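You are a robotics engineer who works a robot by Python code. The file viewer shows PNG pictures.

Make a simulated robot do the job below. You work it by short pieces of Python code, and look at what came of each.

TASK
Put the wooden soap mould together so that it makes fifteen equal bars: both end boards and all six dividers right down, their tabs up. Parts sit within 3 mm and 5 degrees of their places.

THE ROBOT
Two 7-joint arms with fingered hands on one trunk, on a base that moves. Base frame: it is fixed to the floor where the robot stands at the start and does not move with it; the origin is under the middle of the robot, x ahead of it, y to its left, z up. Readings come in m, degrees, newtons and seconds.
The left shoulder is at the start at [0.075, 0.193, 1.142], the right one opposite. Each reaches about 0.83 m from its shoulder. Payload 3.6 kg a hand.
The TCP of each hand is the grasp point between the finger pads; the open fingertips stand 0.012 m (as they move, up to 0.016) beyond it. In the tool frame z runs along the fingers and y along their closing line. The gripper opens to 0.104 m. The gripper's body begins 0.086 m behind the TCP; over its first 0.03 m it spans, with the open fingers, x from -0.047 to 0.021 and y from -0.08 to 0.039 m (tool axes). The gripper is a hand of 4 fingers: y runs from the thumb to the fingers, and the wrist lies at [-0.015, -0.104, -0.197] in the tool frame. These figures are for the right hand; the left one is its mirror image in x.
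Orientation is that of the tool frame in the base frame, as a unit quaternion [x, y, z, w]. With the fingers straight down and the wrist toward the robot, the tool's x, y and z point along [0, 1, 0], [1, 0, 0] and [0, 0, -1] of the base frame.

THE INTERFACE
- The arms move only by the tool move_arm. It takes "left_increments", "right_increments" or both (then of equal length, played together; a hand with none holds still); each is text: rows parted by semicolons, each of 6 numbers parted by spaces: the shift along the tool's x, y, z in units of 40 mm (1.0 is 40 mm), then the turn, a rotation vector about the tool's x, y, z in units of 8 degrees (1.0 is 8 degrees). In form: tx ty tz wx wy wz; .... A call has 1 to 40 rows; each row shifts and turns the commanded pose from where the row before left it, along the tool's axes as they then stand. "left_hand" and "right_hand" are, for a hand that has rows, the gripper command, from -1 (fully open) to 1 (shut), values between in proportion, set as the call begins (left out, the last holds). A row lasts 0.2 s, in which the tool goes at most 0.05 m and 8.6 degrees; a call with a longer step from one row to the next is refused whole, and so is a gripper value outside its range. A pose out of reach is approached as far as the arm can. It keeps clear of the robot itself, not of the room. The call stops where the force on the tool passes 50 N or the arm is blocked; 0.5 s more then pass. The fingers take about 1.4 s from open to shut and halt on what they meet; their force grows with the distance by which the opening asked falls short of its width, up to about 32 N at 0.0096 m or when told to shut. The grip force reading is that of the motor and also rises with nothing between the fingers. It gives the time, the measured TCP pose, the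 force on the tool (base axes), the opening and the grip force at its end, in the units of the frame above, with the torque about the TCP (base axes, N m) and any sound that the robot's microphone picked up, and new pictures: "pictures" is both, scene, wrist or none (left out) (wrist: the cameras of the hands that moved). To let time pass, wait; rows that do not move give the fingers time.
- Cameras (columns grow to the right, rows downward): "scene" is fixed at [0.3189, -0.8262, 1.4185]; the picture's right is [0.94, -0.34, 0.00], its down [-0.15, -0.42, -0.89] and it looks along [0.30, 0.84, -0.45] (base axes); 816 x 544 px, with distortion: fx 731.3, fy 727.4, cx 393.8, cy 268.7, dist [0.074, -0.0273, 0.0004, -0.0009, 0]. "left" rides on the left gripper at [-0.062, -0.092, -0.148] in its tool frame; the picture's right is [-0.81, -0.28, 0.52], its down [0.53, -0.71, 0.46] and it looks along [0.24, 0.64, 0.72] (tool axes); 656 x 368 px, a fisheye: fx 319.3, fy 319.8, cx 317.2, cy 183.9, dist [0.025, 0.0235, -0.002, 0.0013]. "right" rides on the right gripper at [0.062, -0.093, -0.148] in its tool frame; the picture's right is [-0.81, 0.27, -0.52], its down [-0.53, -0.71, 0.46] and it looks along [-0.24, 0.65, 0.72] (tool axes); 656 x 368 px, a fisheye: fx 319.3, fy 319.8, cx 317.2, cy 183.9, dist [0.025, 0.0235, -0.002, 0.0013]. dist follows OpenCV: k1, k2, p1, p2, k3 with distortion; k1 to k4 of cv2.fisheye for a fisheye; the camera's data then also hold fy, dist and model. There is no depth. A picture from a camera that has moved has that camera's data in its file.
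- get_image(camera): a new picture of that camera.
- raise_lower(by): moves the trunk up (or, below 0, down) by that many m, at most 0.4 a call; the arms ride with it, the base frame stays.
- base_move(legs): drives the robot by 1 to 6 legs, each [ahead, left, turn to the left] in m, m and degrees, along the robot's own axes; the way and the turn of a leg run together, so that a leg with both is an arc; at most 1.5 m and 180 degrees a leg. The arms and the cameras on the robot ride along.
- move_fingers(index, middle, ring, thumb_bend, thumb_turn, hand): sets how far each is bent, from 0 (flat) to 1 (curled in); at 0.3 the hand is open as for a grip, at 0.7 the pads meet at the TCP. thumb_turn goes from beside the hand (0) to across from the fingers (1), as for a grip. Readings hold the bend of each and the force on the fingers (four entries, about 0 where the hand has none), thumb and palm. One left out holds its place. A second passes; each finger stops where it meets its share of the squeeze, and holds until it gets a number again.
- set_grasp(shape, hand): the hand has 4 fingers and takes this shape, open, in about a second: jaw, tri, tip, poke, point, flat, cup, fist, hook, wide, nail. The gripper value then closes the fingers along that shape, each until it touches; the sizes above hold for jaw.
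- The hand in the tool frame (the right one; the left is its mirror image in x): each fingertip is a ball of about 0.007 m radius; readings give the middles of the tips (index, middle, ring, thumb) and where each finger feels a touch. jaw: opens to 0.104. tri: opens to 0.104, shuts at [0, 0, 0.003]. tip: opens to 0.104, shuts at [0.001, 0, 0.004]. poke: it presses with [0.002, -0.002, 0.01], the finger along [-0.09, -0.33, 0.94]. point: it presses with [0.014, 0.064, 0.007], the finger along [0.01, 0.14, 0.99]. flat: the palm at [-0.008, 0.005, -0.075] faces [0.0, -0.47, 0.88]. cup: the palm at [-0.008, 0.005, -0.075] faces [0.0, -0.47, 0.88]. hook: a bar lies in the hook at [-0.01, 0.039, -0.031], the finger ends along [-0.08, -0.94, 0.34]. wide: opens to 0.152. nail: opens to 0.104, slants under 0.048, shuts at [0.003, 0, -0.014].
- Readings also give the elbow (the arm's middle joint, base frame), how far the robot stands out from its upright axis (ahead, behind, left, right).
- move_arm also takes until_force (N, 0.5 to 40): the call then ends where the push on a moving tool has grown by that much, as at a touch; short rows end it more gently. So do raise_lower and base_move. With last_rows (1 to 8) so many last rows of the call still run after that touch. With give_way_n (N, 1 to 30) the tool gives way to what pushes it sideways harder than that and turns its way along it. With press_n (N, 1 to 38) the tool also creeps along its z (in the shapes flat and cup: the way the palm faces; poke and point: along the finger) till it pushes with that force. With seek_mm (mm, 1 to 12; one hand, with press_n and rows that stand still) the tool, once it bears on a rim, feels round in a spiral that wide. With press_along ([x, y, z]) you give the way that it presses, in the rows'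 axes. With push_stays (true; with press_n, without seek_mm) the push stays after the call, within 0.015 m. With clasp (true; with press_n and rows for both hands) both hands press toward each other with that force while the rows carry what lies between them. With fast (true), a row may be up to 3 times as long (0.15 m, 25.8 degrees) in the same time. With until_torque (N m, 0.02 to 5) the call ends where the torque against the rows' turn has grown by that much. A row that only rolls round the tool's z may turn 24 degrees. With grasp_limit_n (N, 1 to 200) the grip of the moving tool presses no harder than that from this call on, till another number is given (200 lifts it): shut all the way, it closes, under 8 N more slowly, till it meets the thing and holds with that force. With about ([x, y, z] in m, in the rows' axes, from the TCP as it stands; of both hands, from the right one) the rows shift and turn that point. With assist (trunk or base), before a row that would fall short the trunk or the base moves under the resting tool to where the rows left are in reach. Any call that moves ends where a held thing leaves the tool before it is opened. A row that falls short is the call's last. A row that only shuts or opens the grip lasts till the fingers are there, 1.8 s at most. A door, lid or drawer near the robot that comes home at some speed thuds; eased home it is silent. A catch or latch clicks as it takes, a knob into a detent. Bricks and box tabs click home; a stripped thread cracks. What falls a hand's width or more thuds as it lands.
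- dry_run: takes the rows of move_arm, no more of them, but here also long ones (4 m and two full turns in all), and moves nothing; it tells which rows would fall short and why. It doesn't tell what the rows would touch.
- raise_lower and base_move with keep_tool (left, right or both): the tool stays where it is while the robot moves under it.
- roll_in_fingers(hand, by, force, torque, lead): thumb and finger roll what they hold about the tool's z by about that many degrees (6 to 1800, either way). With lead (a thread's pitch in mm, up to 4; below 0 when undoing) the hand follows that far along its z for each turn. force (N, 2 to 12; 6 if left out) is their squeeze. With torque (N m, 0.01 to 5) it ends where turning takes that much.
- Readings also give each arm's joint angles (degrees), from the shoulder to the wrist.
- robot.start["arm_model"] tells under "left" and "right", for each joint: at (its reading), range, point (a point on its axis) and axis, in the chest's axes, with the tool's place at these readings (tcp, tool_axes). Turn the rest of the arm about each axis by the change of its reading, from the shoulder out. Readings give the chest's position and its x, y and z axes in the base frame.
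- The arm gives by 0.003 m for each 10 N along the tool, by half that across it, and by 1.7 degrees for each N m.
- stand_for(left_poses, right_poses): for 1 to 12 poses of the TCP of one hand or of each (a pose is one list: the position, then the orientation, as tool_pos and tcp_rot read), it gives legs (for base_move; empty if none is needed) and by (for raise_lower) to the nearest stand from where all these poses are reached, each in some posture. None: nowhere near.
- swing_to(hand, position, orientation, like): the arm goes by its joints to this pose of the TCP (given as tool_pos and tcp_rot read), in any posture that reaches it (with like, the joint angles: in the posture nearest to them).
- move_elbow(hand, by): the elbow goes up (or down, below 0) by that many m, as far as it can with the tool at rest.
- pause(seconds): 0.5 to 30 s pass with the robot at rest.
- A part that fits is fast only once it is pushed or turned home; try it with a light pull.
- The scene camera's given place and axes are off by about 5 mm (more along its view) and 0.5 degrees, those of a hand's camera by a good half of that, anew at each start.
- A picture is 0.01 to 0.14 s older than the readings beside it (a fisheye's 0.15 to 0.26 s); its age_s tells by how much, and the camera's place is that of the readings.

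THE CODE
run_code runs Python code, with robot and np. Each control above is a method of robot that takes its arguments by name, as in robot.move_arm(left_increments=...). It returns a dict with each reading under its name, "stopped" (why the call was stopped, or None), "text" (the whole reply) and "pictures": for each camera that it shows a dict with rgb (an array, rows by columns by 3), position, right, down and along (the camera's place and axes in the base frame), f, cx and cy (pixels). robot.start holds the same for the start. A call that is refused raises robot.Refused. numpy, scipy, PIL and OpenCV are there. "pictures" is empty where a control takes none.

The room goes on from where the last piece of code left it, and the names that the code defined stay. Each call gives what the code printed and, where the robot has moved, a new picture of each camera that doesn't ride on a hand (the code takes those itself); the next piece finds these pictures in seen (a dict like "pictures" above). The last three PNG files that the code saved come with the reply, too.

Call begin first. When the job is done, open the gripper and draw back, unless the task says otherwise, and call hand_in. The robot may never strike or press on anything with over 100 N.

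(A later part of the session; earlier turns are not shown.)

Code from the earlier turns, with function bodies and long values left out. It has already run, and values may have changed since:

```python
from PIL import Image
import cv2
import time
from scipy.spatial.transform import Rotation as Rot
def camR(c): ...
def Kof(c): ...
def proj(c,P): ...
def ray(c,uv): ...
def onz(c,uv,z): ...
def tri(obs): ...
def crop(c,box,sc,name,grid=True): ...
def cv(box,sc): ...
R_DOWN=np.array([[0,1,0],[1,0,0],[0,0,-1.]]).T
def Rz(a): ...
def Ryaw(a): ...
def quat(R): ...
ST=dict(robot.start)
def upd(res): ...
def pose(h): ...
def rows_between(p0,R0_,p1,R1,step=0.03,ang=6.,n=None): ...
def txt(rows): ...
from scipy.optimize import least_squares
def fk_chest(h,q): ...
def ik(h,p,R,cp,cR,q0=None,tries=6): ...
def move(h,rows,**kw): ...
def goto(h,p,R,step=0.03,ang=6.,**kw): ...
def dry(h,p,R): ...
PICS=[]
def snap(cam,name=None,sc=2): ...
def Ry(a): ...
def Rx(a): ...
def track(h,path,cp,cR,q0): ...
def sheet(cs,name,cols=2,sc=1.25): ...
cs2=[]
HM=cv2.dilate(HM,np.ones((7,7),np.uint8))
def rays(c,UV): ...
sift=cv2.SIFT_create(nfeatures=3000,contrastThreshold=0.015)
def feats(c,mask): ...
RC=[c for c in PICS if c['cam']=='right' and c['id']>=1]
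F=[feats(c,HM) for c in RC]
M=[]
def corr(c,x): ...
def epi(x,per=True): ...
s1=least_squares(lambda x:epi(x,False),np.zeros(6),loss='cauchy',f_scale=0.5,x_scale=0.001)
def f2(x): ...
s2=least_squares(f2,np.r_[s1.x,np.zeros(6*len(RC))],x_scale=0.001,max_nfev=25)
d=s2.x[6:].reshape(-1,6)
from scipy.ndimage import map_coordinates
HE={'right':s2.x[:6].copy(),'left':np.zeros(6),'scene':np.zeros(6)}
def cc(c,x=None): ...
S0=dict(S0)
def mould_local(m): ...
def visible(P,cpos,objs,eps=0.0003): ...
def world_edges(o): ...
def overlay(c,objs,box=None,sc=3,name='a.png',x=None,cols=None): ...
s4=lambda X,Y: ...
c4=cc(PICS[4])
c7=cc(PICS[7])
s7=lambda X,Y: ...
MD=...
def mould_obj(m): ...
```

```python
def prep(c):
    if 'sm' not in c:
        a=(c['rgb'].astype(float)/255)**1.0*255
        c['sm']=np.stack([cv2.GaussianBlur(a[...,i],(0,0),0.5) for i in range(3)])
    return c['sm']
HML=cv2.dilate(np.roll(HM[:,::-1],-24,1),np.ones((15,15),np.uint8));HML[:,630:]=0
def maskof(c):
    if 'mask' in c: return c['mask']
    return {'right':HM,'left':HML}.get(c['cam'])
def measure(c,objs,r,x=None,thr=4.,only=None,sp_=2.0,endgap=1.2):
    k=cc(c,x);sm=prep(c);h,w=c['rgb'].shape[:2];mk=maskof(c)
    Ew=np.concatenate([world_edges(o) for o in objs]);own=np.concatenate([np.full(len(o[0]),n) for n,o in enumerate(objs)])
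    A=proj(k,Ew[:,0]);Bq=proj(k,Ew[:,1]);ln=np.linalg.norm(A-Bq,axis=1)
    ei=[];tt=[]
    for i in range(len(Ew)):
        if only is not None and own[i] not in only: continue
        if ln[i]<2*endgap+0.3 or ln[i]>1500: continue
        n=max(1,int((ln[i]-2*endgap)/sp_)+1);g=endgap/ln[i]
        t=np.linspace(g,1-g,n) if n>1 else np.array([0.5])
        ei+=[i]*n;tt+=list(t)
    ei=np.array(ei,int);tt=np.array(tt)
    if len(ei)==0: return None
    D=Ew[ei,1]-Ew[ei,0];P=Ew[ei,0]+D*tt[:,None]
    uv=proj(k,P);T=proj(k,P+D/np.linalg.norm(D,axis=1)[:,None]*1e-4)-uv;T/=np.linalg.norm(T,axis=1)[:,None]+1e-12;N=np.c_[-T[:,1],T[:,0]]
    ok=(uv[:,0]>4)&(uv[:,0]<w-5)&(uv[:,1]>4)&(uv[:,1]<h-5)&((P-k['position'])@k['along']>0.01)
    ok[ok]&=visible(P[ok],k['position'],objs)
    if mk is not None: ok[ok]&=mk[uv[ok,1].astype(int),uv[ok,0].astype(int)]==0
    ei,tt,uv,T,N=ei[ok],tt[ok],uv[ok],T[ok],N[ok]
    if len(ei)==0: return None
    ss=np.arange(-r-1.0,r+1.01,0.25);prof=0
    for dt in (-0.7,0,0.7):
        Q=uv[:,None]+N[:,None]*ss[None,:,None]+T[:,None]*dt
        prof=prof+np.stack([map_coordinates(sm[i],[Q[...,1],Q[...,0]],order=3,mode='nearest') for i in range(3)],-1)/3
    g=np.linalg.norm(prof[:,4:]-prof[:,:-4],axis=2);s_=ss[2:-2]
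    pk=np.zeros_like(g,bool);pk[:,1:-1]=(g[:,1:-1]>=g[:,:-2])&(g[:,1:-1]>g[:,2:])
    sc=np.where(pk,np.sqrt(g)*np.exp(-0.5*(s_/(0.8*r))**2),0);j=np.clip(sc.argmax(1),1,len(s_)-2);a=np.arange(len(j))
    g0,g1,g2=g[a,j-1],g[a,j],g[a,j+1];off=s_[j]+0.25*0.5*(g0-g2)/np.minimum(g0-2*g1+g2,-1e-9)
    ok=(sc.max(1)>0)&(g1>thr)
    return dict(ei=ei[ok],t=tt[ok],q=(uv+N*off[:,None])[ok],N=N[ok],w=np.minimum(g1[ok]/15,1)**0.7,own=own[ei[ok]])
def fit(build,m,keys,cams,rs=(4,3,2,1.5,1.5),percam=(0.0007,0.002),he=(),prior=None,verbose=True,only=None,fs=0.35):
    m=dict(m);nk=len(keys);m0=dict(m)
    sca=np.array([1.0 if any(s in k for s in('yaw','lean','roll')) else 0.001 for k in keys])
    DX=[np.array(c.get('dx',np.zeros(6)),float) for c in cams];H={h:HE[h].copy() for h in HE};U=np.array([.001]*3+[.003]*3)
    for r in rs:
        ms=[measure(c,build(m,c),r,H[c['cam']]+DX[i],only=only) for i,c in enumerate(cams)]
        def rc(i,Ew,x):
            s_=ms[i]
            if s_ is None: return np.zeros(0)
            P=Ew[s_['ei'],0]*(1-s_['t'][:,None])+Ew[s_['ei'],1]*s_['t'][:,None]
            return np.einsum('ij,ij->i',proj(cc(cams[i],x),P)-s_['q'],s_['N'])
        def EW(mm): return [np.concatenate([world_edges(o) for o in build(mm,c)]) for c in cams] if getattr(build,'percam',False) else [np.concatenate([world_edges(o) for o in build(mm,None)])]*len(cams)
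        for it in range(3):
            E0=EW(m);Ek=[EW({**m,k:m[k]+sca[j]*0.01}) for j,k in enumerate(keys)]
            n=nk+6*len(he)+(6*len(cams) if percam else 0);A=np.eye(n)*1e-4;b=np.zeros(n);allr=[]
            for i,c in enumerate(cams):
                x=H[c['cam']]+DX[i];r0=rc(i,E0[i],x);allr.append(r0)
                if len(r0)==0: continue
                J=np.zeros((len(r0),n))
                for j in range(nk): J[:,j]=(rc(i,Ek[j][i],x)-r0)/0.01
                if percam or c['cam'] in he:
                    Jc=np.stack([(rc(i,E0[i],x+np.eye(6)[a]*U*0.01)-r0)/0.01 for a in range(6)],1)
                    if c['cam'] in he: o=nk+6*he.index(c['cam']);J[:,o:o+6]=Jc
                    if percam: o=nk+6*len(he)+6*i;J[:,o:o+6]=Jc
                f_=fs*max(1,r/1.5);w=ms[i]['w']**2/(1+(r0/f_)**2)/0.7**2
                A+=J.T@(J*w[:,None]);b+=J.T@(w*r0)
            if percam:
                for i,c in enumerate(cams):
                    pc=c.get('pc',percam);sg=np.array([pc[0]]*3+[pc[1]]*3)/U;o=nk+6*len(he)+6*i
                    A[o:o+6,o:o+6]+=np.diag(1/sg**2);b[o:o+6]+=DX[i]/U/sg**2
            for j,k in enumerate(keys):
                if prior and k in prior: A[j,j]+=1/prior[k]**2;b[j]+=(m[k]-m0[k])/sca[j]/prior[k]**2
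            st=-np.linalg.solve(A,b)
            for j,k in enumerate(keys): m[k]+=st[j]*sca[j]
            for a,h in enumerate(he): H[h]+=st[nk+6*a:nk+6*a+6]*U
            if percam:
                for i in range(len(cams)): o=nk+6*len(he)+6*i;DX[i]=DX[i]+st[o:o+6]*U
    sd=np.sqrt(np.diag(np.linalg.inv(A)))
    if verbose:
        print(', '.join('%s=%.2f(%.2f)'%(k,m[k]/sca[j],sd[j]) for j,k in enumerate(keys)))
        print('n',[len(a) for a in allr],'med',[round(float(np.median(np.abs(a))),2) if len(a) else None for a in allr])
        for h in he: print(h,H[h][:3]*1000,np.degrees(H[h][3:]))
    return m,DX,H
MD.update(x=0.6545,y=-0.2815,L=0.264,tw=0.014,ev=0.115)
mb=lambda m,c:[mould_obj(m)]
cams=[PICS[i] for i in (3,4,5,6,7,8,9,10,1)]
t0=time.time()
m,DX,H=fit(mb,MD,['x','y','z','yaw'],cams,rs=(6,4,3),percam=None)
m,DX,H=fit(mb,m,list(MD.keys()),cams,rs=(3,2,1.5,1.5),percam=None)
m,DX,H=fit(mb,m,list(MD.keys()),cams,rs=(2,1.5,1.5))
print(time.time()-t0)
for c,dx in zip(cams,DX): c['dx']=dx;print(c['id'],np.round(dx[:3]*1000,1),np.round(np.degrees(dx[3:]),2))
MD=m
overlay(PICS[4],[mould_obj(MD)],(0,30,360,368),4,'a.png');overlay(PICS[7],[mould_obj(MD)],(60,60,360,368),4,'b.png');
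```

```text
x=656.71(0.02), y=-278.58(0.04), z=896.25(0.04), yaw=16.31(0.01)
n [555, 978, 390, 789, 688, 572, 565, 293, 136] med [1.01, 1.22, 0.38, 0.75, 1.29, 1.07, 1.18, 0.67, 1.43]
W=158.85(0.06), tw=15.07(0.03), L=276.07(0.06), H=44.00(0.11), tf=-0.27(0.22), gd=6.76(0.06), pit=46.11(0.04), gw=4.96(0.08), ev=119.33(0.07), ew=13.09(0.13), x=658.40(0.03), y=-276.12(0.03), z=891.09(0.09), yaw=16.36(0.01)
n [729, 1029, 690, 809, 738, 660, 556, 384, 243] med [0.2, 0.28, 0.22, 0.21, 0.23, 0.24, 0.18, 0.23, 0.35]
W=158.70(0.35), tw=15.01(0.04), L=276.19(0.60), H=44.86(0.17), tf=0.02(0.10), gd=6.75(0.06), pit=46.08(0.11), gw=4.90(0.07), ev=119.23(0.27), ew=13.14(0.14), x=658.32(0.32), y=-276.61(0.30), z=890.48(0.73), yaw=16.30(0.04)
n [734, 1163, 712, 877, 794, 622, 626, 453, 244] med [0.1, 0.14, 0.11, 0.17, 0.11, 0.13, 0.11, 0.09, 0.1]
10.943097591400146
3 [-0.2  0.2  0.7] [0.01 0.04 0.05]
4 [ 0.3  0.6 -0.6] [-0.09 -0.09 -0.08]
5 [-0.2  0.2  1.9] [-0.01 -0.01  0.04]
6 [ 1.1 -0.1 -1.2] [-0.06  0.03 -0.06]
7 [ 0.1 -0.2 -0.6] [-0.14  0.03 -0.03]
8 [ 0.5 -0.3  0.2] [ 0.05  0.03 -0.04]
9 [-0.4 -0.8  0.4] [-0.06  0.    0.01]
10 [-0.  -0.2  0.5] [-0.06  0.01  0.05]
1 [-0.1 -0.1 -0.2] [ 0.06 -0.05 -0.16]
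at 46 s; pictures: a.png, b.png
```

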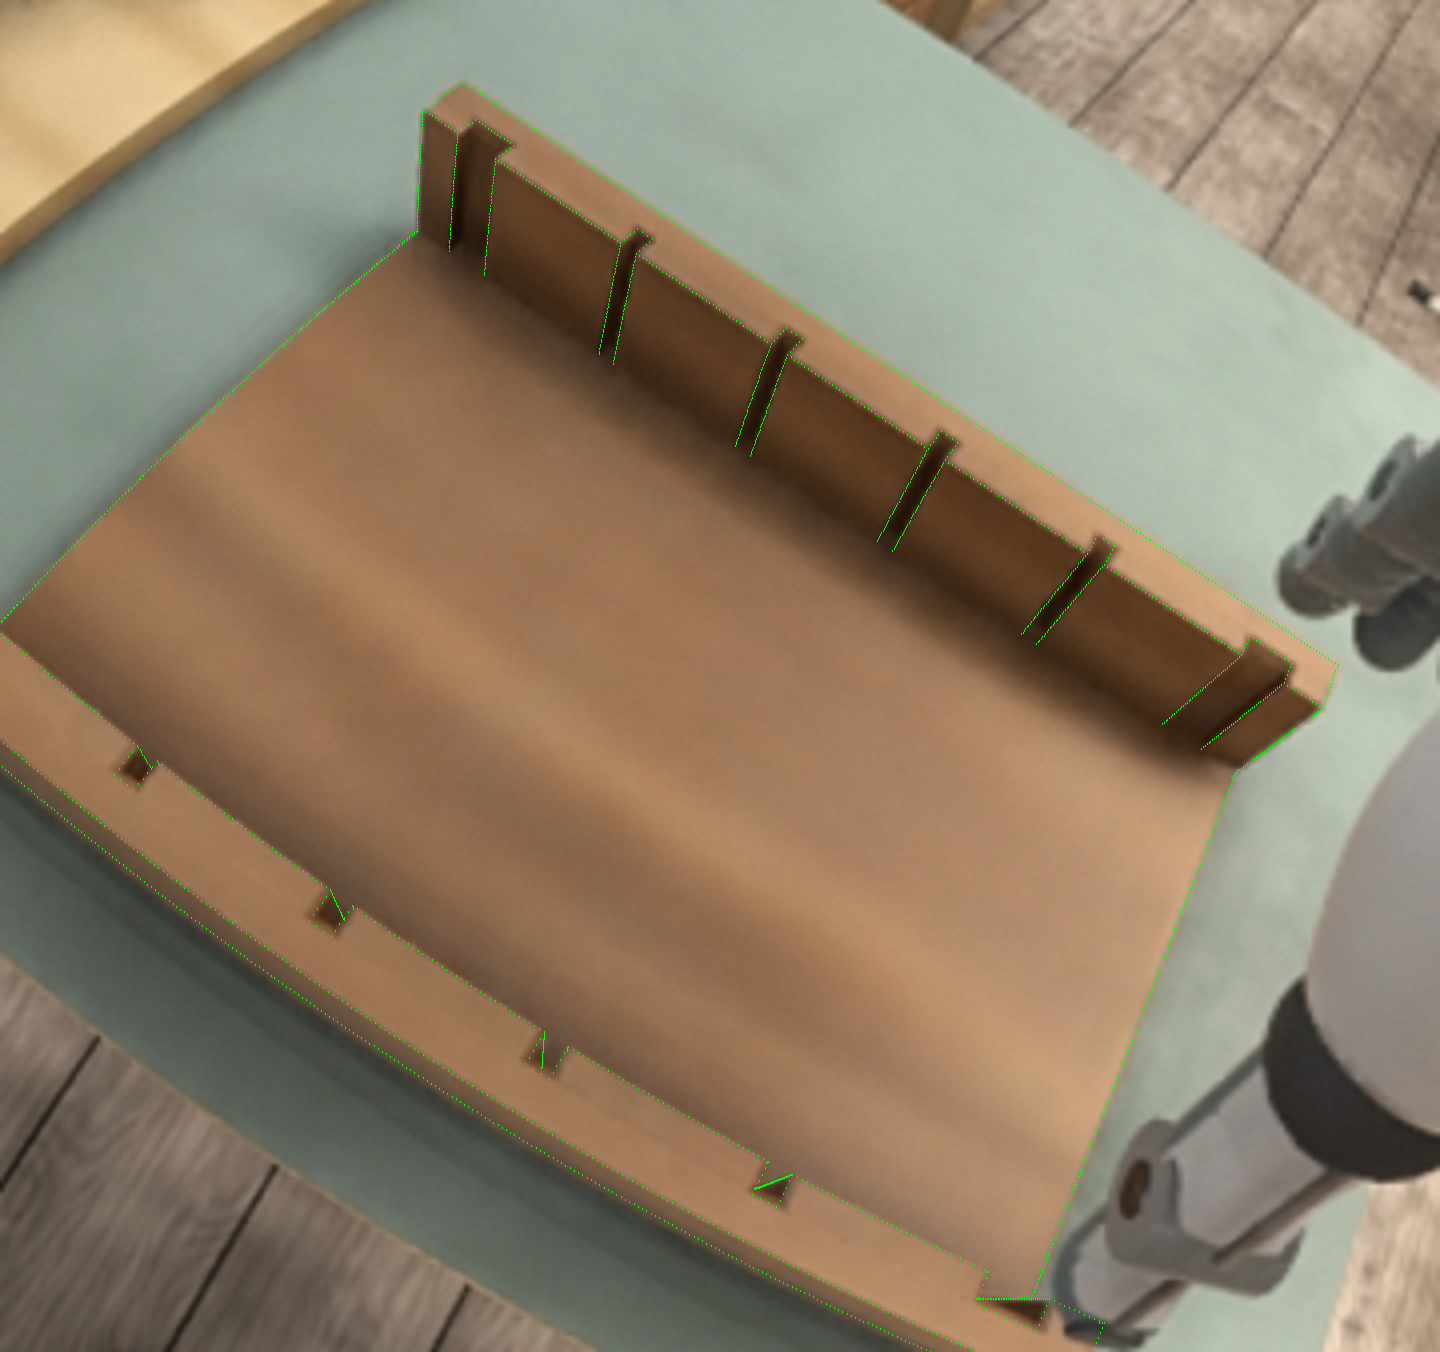

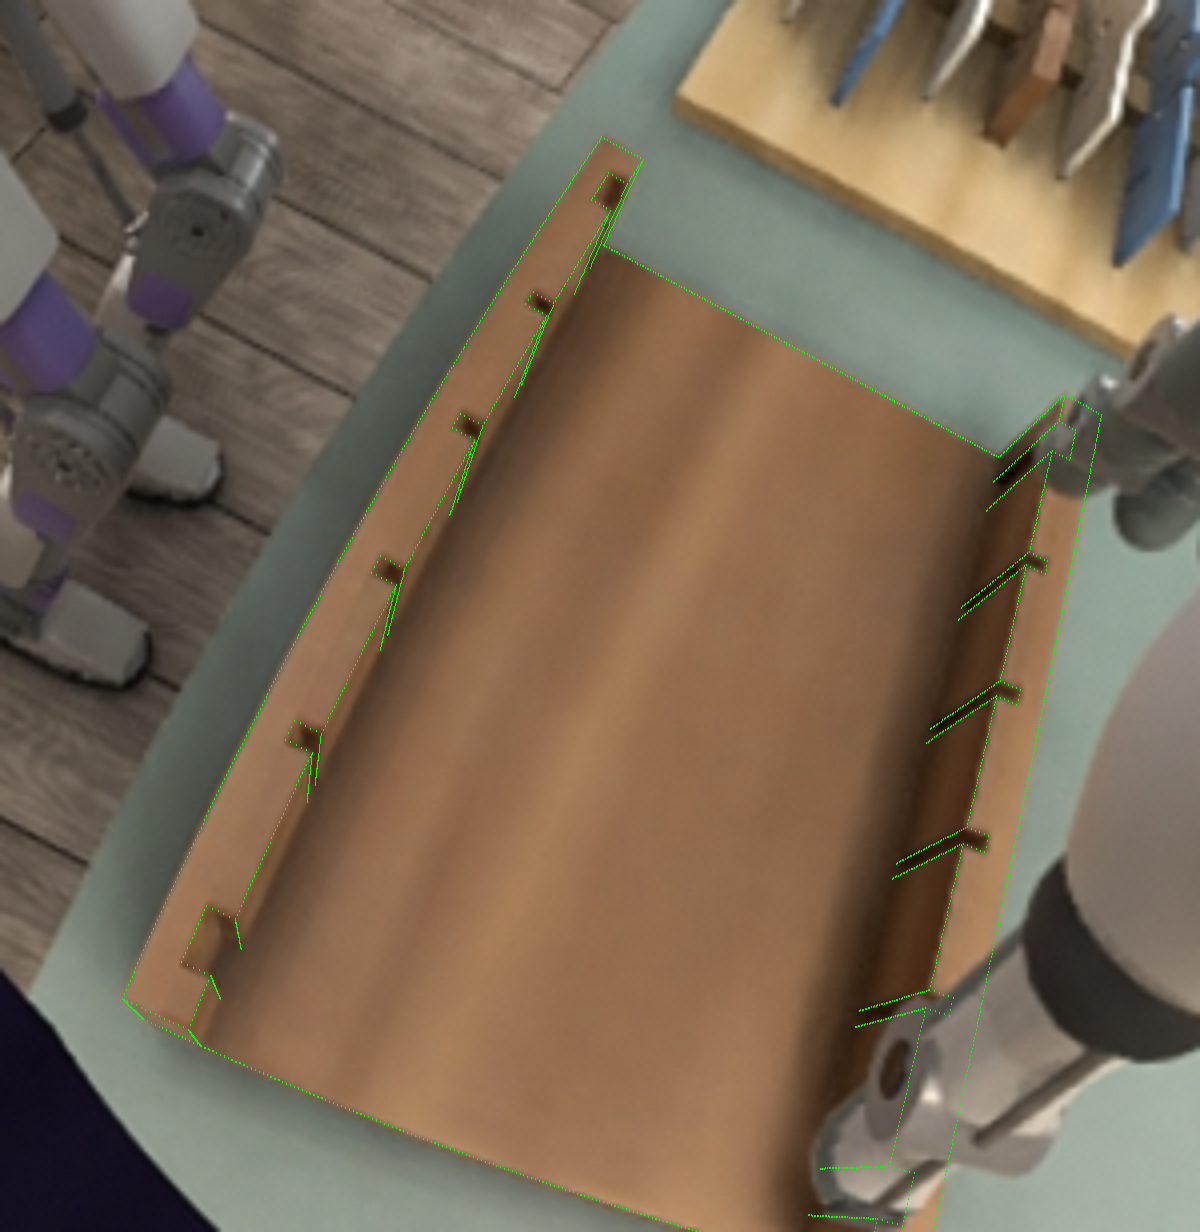

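```python
def board_local(kind,m):
    Hb=m['Hb'];tbw=m['tbw']/2;tbh=m['tbh'];sw=m['sw']/2;ch=0.003
    Lb=(m['Ll'] if kind=='blue' else m['Le'] if kind=='end' else m['Lc'])/2;t=(m['te'] if kind=='end' else m['td'])/2
    ps=m['ps'];pit=m['pit']
    top={'grey':[ps],'blue':[pit/2],'white':[],'end':[]}[kind];bot={'grey':[],'blue':[1.5*pit],'white':[ps],'end':[]}[kind]
    segs=[];B=[];E=[]
    for sg in (-1,1):
        S=[((Lb,ch),(Lb,Hb)),((tbw,Hb),(tbw,Hb+tbh-ch))];corn=[(Lb,Hb),(tbw,Hb)]
        xs=[tbw]
        for s_ in top:
            xs+=[s_-sw,s_+sw];S+=[((s_+e,Hb-0.002),(s_+e,Hb/2)) for e in (-sw,sw)]
        if kind=='end':
            gd=m['egd']
            for e in (-sw,sw):
                E+=[((sg*(ps+e),-t,0),(sg*(ps+e),-t,Hb)),((sg*(ps+e),-t,Hb),(sg*(ps+e),-t+gd,Hb))]
            E+=[((sg*(ps-sw),-t+gd,Hb),(sg*(ps+sw),-t+gd,Hb)),((sg*tbw,t,Hb),(sg*Lb,t,Hb)),((sg*tbw,-t,Hb),(sg*(ps-sw),-t,Hb)),((sg*(ps+sw),-t,Hb),(sg*Lb,-t,Hb))]
        else:
            xs.append(Lb);S+=[((a,Hb),(b,Hb)) for a,b in zip(xs[::2],xs[1::2])]
        xb=[0.0]
        for s_ in bot:
            xb+=[s_-sw,s_+sw];S+=[((s_+e,0.002),(s_+e,Hb/2)) for e in (-sw,sw)]
        xb.append(Lb-ch);S+=[((a,0),(b,0)) for a,b in zip(xb[::2],xb[1::2])]
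        for a,b in S:
            for y in (-t,t): E.append(((sg*a[0],y,a[1]),(sg*b[0],y,b[1])))
        for a in corn[:1]: E.append(((sg*a[0],-t,a[1]),(sg*a[0],t,a[1])))
    for y in (-t,t): E.append(((-tbw+ch,y,Hb+tbh),(tbw-ch,y,Hb+tbh)))
    B.append(((-tbw,-t,0),(tbw,t,Hb+tbh)))
    for sl,z0,z1 in ((top,Hb/2-0.001,Hb),(bot,0,Hb/2+0.001)):
        xs=sorted([-Lb,Lb]+[sg*s_+e for s_ in sl for sg in (-1,1) for e in (-sw,sw)])
        B+=[((a,-t,z0),(b,t,z1)) for a,b in zip(xs[::2],xs[1::2])]
    return np.array(E,float),np.array(B,float)
# board frame: x along its length, y its normal (grooves on -y), z up from its lower edge; yaw = heading of its normal
def Rb(yaw,lean=0,roll=0): return Rz(yaw-90)@Rx(lean)@Ry(roll)
KINDS=['white','blue','grey','end']*2
def rack_objs(m,idx=range(8)):
    out=[]
    for i in idx:
        p=np.array([m['rx'],m['ry'],m['rz']])+Rz(m['ryaw'])@np.array([m['u%d'%i],m['v%d'%i],0])
        out.append(board_local(KINDS[i],m)+(p,Rb(m['ryaw']+m['yaw%d'%i],m['lean%d'%i])))
    return out
BD=dict(Hb=0.045,tbw=0.032,tbh=0.018,sw=0.005,Ll=0.238,Lc=0.170,Le=0.170,te=0.012,td=0.004,ps=0.027,egd=0.007,pit=0.046)
for i in (13,12,11): print(i,PICS[i]['dx'])
c13=cc(PICS[13]);f13=cv((40,20),4.5);c16=cc(PICS[16]);f16=cv((30,130),5)
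w0=onz(c13,f13(133,762),0.9355);w1=onz(c13,f13(985,1285),0.9355);b0=onz(c16,f16(583,160),0.9355);b1=onz(c16,f16(1420,675),0.9355)
print(w0,w1,b0,b1,np.linalg.norm(w0-w1),np.linalg.norm(b0-b1))
c0=(w0+w1)/2;c7_=(b0+b1)/2;dv=c7_-c0;print(np.linalg.norm(dv)/7,np.degrees(np.arctan2(dv[1],dv[0])))
RK=dict(BD,rx=c0[0],ry=c0[1],rz=0.8905,ryaw=np.degrees(np.arctan2(dv[1],dv[0])))
for i in range(8): RK.update({'u%d'%i:i*np.linalg.norm(dv)/7,'v%d'%i:0,'yaw%d'%i:0,'lean%d'%i:0})
overlay(PICS[13],rack_objs(RK),(40,20,350,330),4.5,'a.png');overlay(PICS[11],rack_objs(RK),(80,10,360,250),5,'b.png');
```

```text
13 [ 0.0002  0.0004 -0.0001  0.0001 -0.0011  0.0007]
12 [ 0.0004  0.0003  0.0005 -0.0011 -0.0007 -0.0009]
11 [-0.0005  0.0009 -0.      0.0004  0.0006  0.0008]
[0.4608 0.1469 0.9355] [ 0.5109 -0.0105  0.9355] [0.6943 0.2211 0.9355] [0.7438 0.0653 0.9355] 0.16513260700667334 0.16350466019745286
0.03498795188395617 17.825291359127725
at 46 s; pictures: a.png, b.png
```

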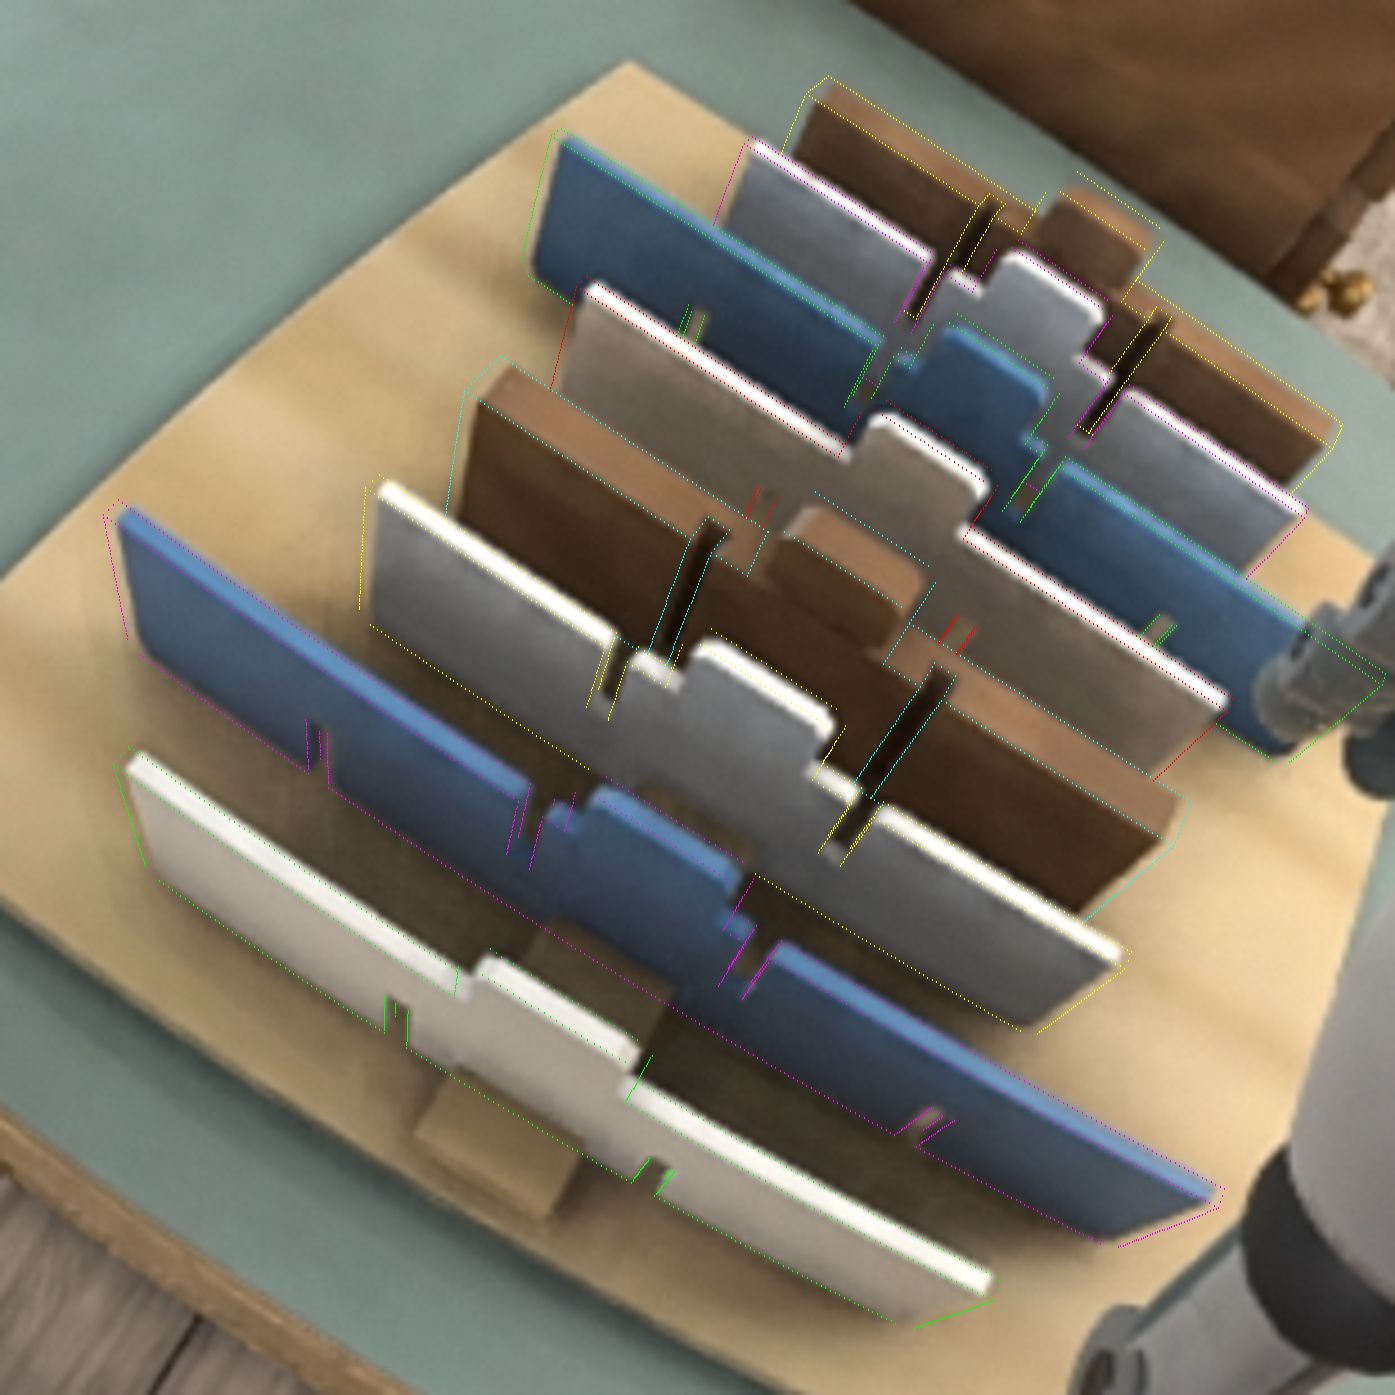

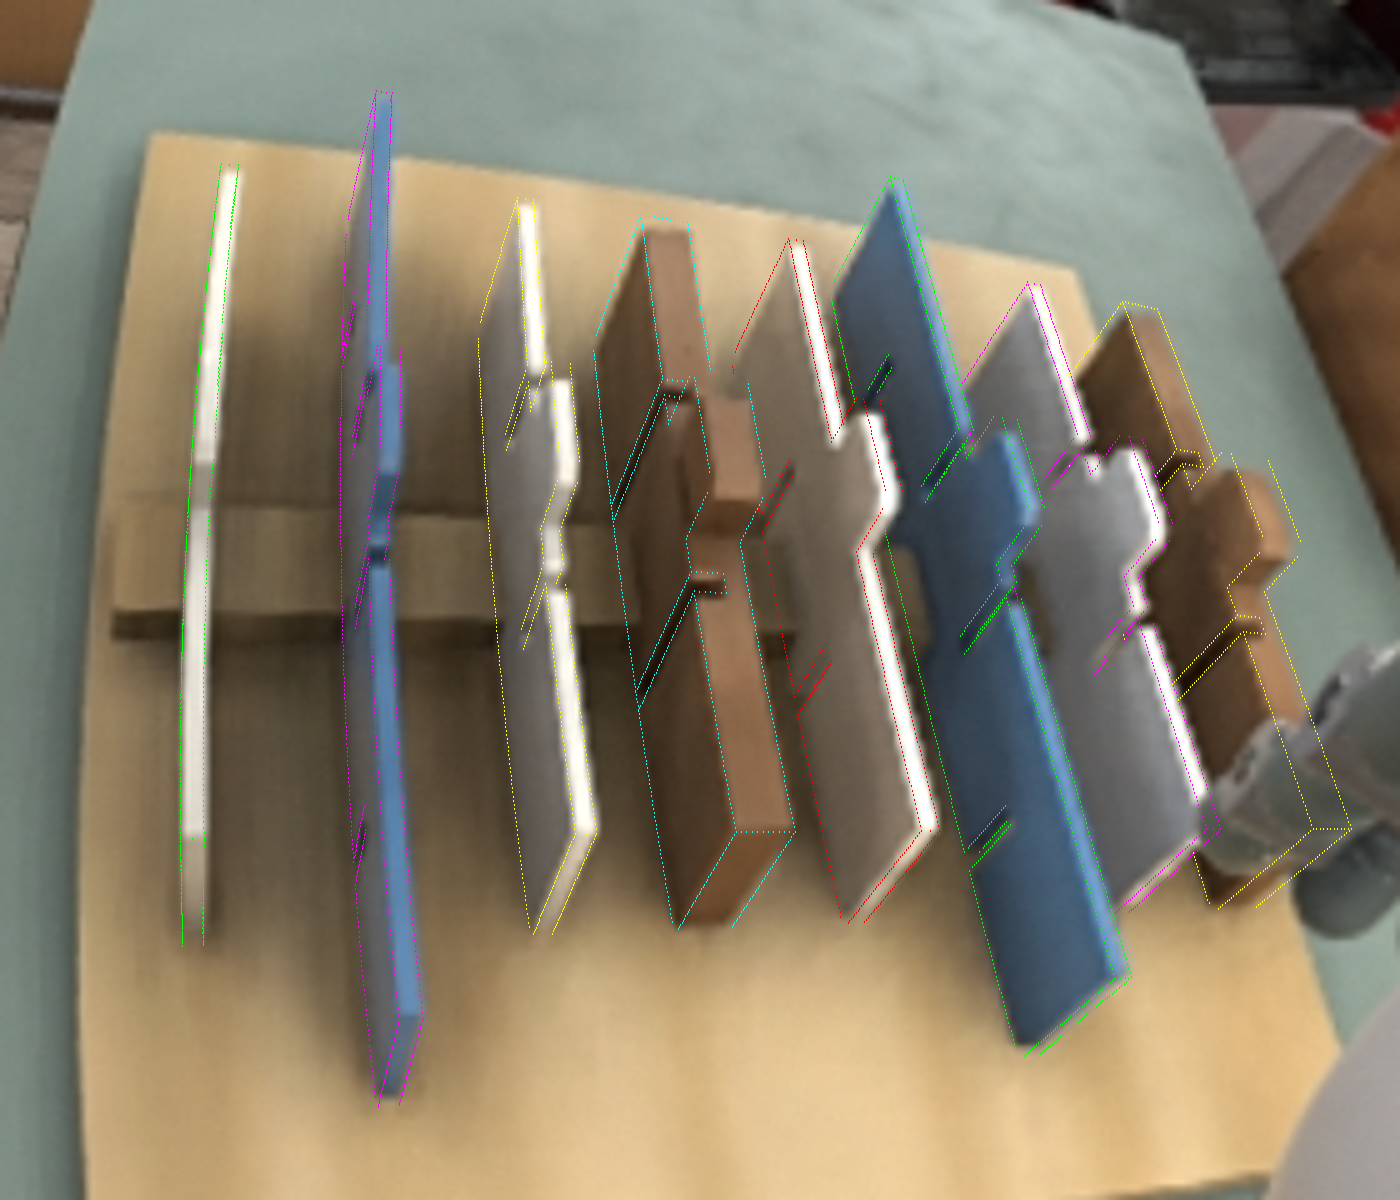

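```python
RK.update(Lc=0.166,Le=0.165,Ll=0.234,tbw=0.030,tbh=0.017,rx=RK['rx']+0.0003,ry=RK['ry']-0.001)
rb=lambda m,c:rack_objs(m)
rc_=[PICS[i] for i in range(11,19)]
t0=time.time()
keys=['rx','ry','rz','ryaw','Hb','tbw','tbh','sw','Ll','Lc','Le','te','td','ps','egd']
m,DX,H=fit(rb,RK,keys,rc_,rs=(2.5,2,1.5))
for c,dx in zip(rc_,DX): c['dx']=dx
RK=m
ALL={**MD,**RK};ALL['tf']=0.012
ab=lambda m,c:rack_objs(m)+[mould_obj(m)]
keys2=keys+['W','tw','L','H','gd','pit','gw','ev','ew','x','y','z','yaw']+[k+str(i) for i in range(8) for k in ('u','v','yaw','lean')]
pr={k+str(i):s_ for i in range(8) for k,s_ in (('u',1),('v',2),('yaw',1),('lean',2))}
allc=[PICS[i] for i in range(3,19)]
m,DX,H=fit(ab,ALL,keys2,allc,rs=(1.5,1.5),he=('right',),prior=pr)
print(time.time()-t0)
for c,dx in zip(allc,DX): print(c['id'],np.round(dx[:3]*1000,1),np.round(np.degrees(dx[3:]),2))
```

```text
rx=486.58(0.26), ry=68.44(0.27), rz=889.92(0.27), ryaw=17.68(0.04), Hb=44.42(0.07), tbw=28.00(0.09), tbh=16.05(0.05), sw=4.78(0.05), Ll=233.88(0.15), Lc=166.26(0.10), Le=165.16(0.10), te=11.98(0.04), td=4.17(0.02), ps=26.94(0.03), egd=6.73(0.11)
n [1830, 2403, 2309, 2007, 1873, 1431, 1983, 2003] med [0.18, 0.13, 0.14, 0.15, 0.14, 0.13, 0.13, 0.13]
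rx=487.57(0.62), ry=68.69(1.04), rz=890.17(2.93), ryaw=17.67(0.30), Hb=44.84(0.11), tbw=27.99(0.10), tbh=16.13(0.06), sw=4.81(0.05), Ll=234.02(0.31), Lc=166.34(0.22), Le=165.20(0.22), te=11.96(0.04), td=4.21(0.02), ps=26.96(0.04), egd=6.80(0.11), W=158.27(0.19), tw=14.96(0.03), L=275.45(0.33), H=44.80(0.12), gd=6.72(0.05), pit=45.94(0.06), gw=4.95(0.07), ev=118.91(0.16), ew=13.11(0.14), x=658.56(0.37), y=-276.21(0.36), z=892.71(2.93), yaw=16.26(0.07), u0=-0.15(0.38), v0=-0.09(0.94), yaw0=-0.03(0.29), lean0=-0.00(0.05), u1=35.18(0.37), v1=-0.08(0.84), yaw1=-0.03(0.29), lean1=0.43(0.06), u2=70.02(0.36), v2=-0.04(0.76), yaw2=-0.04(0.29), lean2=0.20(0.07), u3=104.85(0.36), v3=-0.06(0.71), yaw3=-0.02(0.29), lean3=0.08(0.09), u4=140.04(0.36), v4=0.00(0.71), yaw4=-0.03(0.29), lean4=0.21(0.08), u5=175.00(0.36), v5=0.12(0.76), yaw5=-0.02(0.29), lean5=0.17(0.09), u6=210.01(0.37), v6=0.09(0.84), yaw6=-0.02(0.29), lean6=0.16(0.10), u7=244.71(0.39), v7=0.06(0.94), yaw7=-0.00(0.29), lean7=0.05(0.15)
n [1554, 1099, 948, 1352, 1615, 1406, 1312, 1137, 1905, 2628, 2294, 2156, 2025, 1431, 1982, 2271] med [0.13, 0.11, 0.1, 0.17, 0.19, 0.19, 0.15, 0.14, 0.17, 0.12, 0.13, 0.15, 0.13, 0.12, 0.13, 0.12]
right [ 0.5126 -2.2578  4.0743] [-0.1335  0.0137  0.2881]
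14.09371566772461
3 [-0.2 -0.4  0.4] [-0.    0.01  0.07]
4 [-0.2  0.7 -1.1] [ 0.04 -0.07 -0.02]
5 [ 0.1 -0.1  1.4] [ 0.03 -0.08  0.04]
6 [ 1.1 -0.3 -1.5] [-0.03  0.05 -0.03]
7 [ 0.5 -0.2 -1. ] [-0.09  0.03 -0.02]
8 [ 1.  -0.5  0.1] [ 0.06  0.01 -0.05]
9 [-0.2 -0.6 -0. ] [-0.03  0.05  0.05]
10 [0.1 0.  0. ] [-0.06  0.06  0.04]
11 [-0.3  0.8 -0. ] [-0.06  0.04  0.08]
12 [0.  0.5 0.5] [-0.    0.01 -0.07]
13 [-0.3  0.4  0.1] [ 0.04 -0.03  0.03]
14 [ 0.1 -0.4  0.5] [ 0.05 -0.05  0.07]
15 [-0.4 -0.  -0.3] [ 0.01  0.05 -0.09]
16 [-0.1  0.1  1. ] [0.03 0.02 0.01]
17 [-0.9  0.3  0. ] [ 0.04 -0.05 -0.02]
18 [-0.5 -0.3 -0. ] [-0.03 -0.02 -0.09]
at 46 s; pictures: none, as the robot has not moved
```

```python
ALL=m;HE['right']=H['right'].copy()
for c,dx in zip(allc,DX): c['dx']=dx
def mpt(u,v,z,m=None):
    m=m or ALL
    return np.array([m['x'],m['y'],m['z']])+Rz(m['yaw'])@np.array([u,v,z])
cp=np.array(ST['chest position']);cR=np.array(ST['chest axes']).T
pe=mpt(0,-0.119,0.057)
path=[([0.7,0.1,1.03],Ryaw(18)),([0.68,-0.1,1.03],Ryaw(10)),([0.68,-0.25,1.03],Ryaw(-20)),([0.69,-0.39,1.03],Ryaw(-45)),([0.69,-0.39,1.03],Ryaw(-73.7)),(pe,Ryaw(-73.7))]
for o in track('right',path,cp,cR,np.array(ST['right_joint angles'])): print(o)
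print(ik('right',pe,Ryaw(-73.7),cp,cR,tries=8))
print(dry('right',pe+[0,0,0.06],Ryaw(-73.7)))
print(dry('right',pe,Ryaw(-73.7)))
res=upd(robot.set_grasp(shape='tri',hand='right'));print(ST['right_fingertips'],ST['right_bend'],ST['right_width'])
for g in (0.3,0.55,0.7,1.0):
    res=move('right',[np.zeros(6)]*5,right_hand=g);print(g,ST['right_fingertips'],ST['right_bend'],ST['right_width'],ST['right_finger forces'])
    if g in(0.55,1.0): snap('right','a.png' if g<1 else 'b.png')
```

```text
(array([120.,  21., -93.,  89.,  59., -80.,  79.]), np.float64(0.0))
(array([121.,  56., -93., 124.,  57., -85.,  85.]), np.float64(0.0))
(array([123.,  76., -95., 132.,  57., -98.,  98.]), np.float64(0.0))
(array([  67.,   93.,  -39.,  126.,   57., -100.,  101.]), np.float64(0.0))
(array([ 136.,   81., -109.,  117.,   65., -115.,  128.]), np.float64(0.0))
(array([ 114.,   81., -101.,  116.,   58., -106.,  133.]), np.float64(0.0))
(array([ -11.4236,  120.7135,    7.6953,  115.6927, -104.9975,   79.8393,  -35.8234]), np.float64(0.0004114023328474474))
every row is in reach
right fingertips at the last pose, as now bent (base frame): [[0.714, -0.444, 1.007], [0.698, -0.45, 1.006], [0.682, -0.455, 1.01], [0.675, -0.334, 1.008]]
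every row is in reach
right fingertips at the last pose, as now bent (base frame): [[0.714, -0.444, 0.947], [0.698, -0.45, 0.946], [0.682, -0.455, 0.95], [0.676, -0.334, 0.948]]
[[0.0089, 0.0581, 0.0025], [-0.0092, 0.0594, 0.0039], [-0.0258, -0.0081, -0.0506], [-0.0006, -0.0579, 0.0025]] [0.31, 0.3, 0.92, 0.3, 0.97] 0.1019
0.3 [[0.0084, 0.0244, 0.0041], [-0.0078, 0.025, 0.0039], [-0.0249, -0.0071, -0.0556], [0.0004, -0.0253, 0.0034]] [0.56, 0.56, 0.95, 0.56, 1.0] 0.0354 [0.1, 0.0, 0.0, 0.0, 0.0, 0.1]
0.55 [[0.0093, 0.019, 0.0044], [-0.0091, 0.018, 0.005], [-0.0255, -0.0068, -0.0561], [-0.0001, -0.0202, 0.0027]] [0.6, 0.61, 0.95, 0.6, 1.0] 0.0241 [0.1, 0.1, 0.0, 0.0, 0.1, 0.0]
0.7 [[0.0096, 0.0147, 0.0039], [-0.0094, 0.0147, 0.004], [-0.0251, -0.007, -0.055], [0.0001, -0.0153, 0.0032]] [0.64, 0.64, 0.95, 0.65, 1.0] 0.0151 [0.1, 0.0, 0.0, 0.0, 0.1, 0.1]
1.0 [[0.0072, 0.0018, 0.0032], [-0.0102, 0.0003, 0.0023], [-0.0246, -0.0064, -0.0633], [0.0003, 0.0019, 0.0004]] [0.71, 0.72, 1.0, 0.74, 1.0] 0.0 [0.0, 0.0, 0.1, 0.0, 0.0, 0.1]
at 55 s; pictures: scene, a.png, b.png
```

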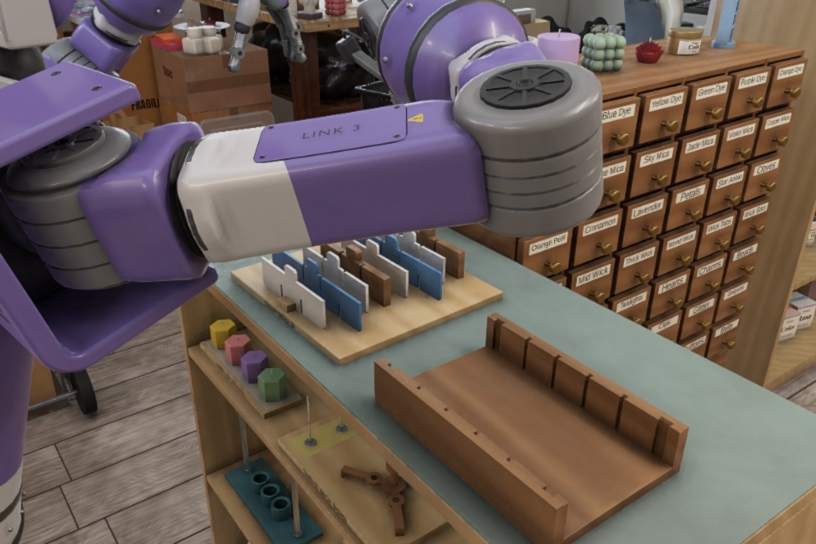

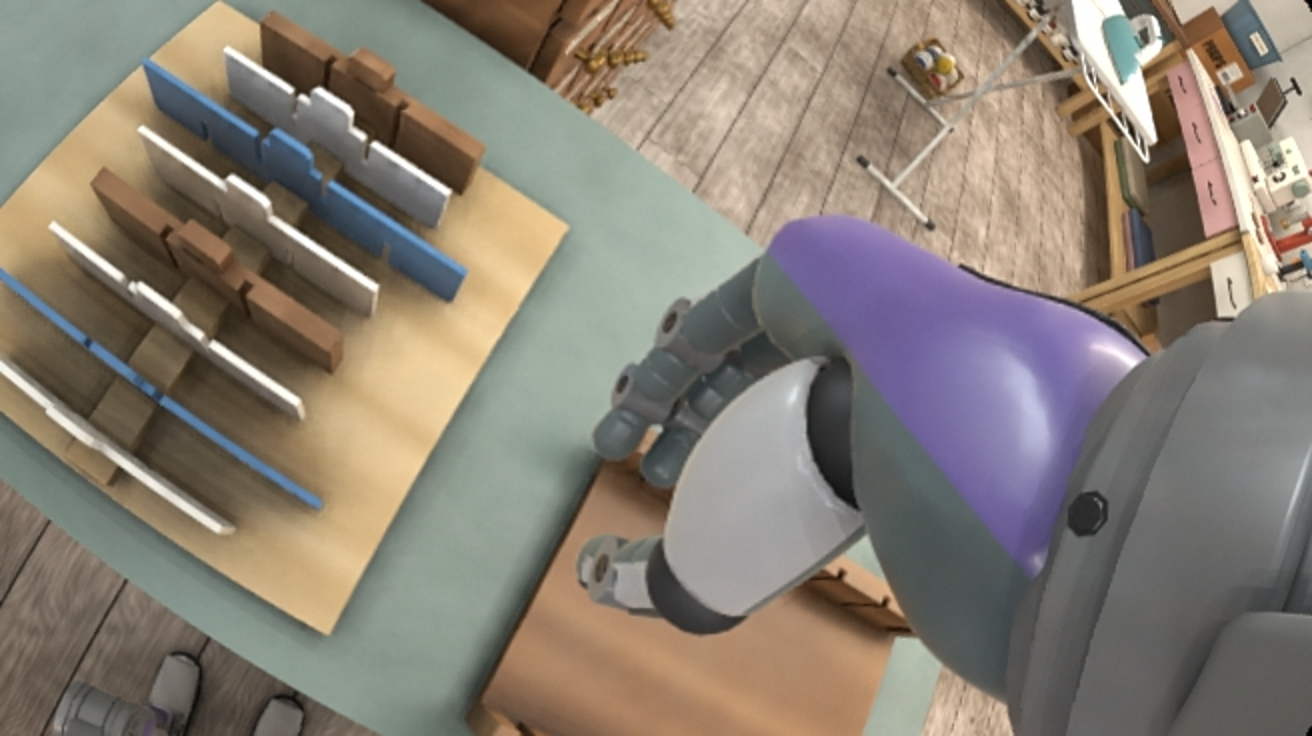

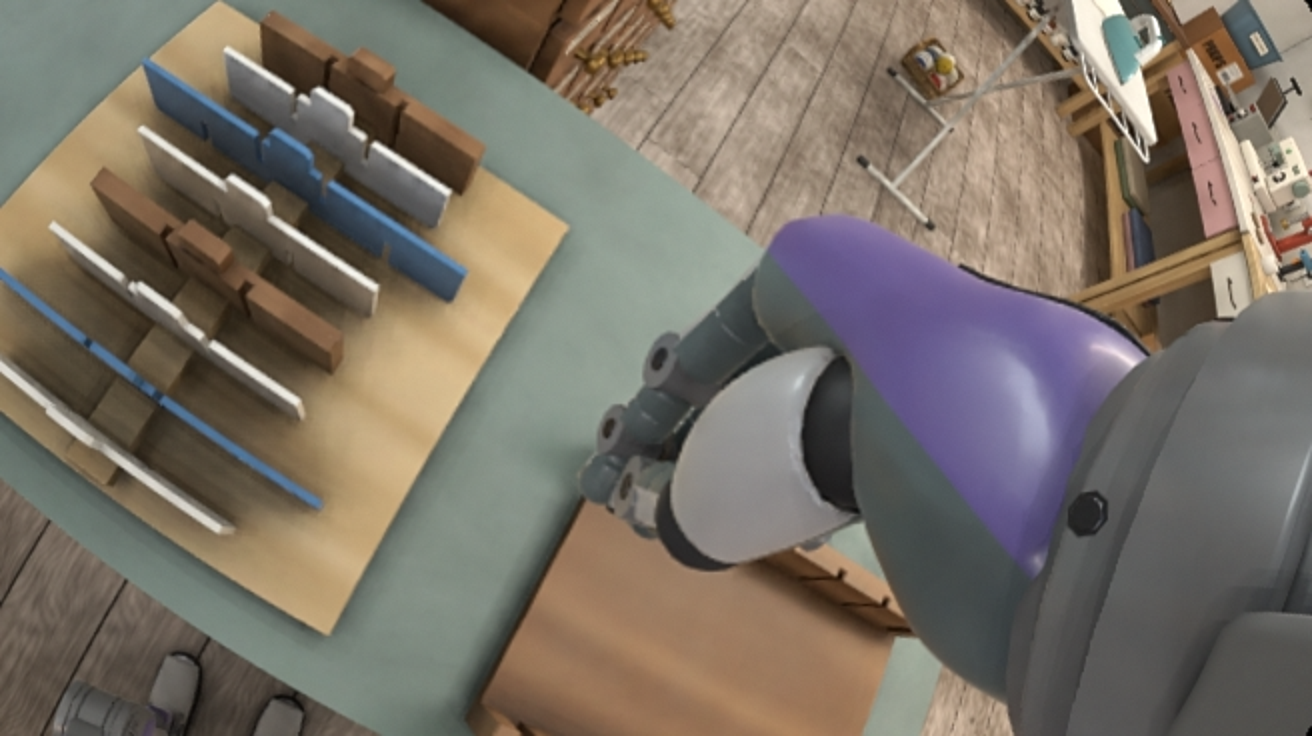

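```python
HMT=np.zeros((368,656),np.uint8)
cv2.fillPoly(HMT,[np.array([(286,238),(298,205),(322,172),(376,126),(388,106),(420,103),(490,128),(545,148),(578,168),(600,156),(656,140),(656,368),(503,368),(498,347),(453,324),(430,268),(408,277),(398,276),(362,291),(338,285),(326,272),(304,265),(292,252)])],255)
HMT=cv2.dilate(HMT,np.ones((7,7),np.uint8))
c=PICS[-2];k=cc(c)
tips=np.array(c['st']['right_fingertips']);print(proj(k,c['tp']+tips@c['tR'].T)*2+1)
tc=[]
for p,R in [(mpt(-0.02,-0.06,0.14),Rz(16)@Ry(25)@R_DOWN),(mpt(0.0,-0.05,0.10),Rz(16)@Ry(-25)@R_DOWN),(mpt(-0.02,-0.0,0.13),Rz(16)@Rx(25)@R_DOWN),(mpt(0,-0.1,0.13),Rz(16)@Rx(-20)@R_DOWN),(mpt(0,-0.119,0.12),Ryaw(-73.7)),(mpt(0,-0.03,0.09),Ryaw(16.3))]:
    d=dry('right',p,R)
    if 'every row' not in d: print(p,d);continue
    res=goto('right',p,R);upd(robot.pause(seconds=0.7))
    print(ST['right_joint angles'],ST['right_elbow'])
    c=snap('right');c['mask']=HMT;tc.append(c)
sheet(tc,'a.png')
```

```text
[[616.1682 438.7558]
 [663.1585 471.3916]
 [838.9897 500.5725]
 [606.4929 566.0501]]
[120.9, 89.7, -86.9, 113.9, 87.3, -88.4, 33.3] [0.4423, -0.5568, 1.2122]
[128.3, 116.5, -118.7, 141.3, 20.1, -41.5, 64.0] [0.3097, -0.5976, 1.1666]
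[118.0, 109.2, -94.3, 130.5, 87.1, -45.8, 39.4] [0.3455, -0.5912, 1.1971]
[115.4, 99.6, -89.3, 132.5, 52.3, -75.6, 40.3] [0.3942, -0.5816, 1.2086]
[108.3, 81.0, -84.3, 116.1, 60.6, -115.2, 127.1] [0.4813, -0.5301, 1.2098]
[102.2, 99.2, -85.7, 132.6, 56.9, -57.8, 53.2] [0.3985, -0.578, 1.2152]
at 74 s; pictures: scene, a.png
```

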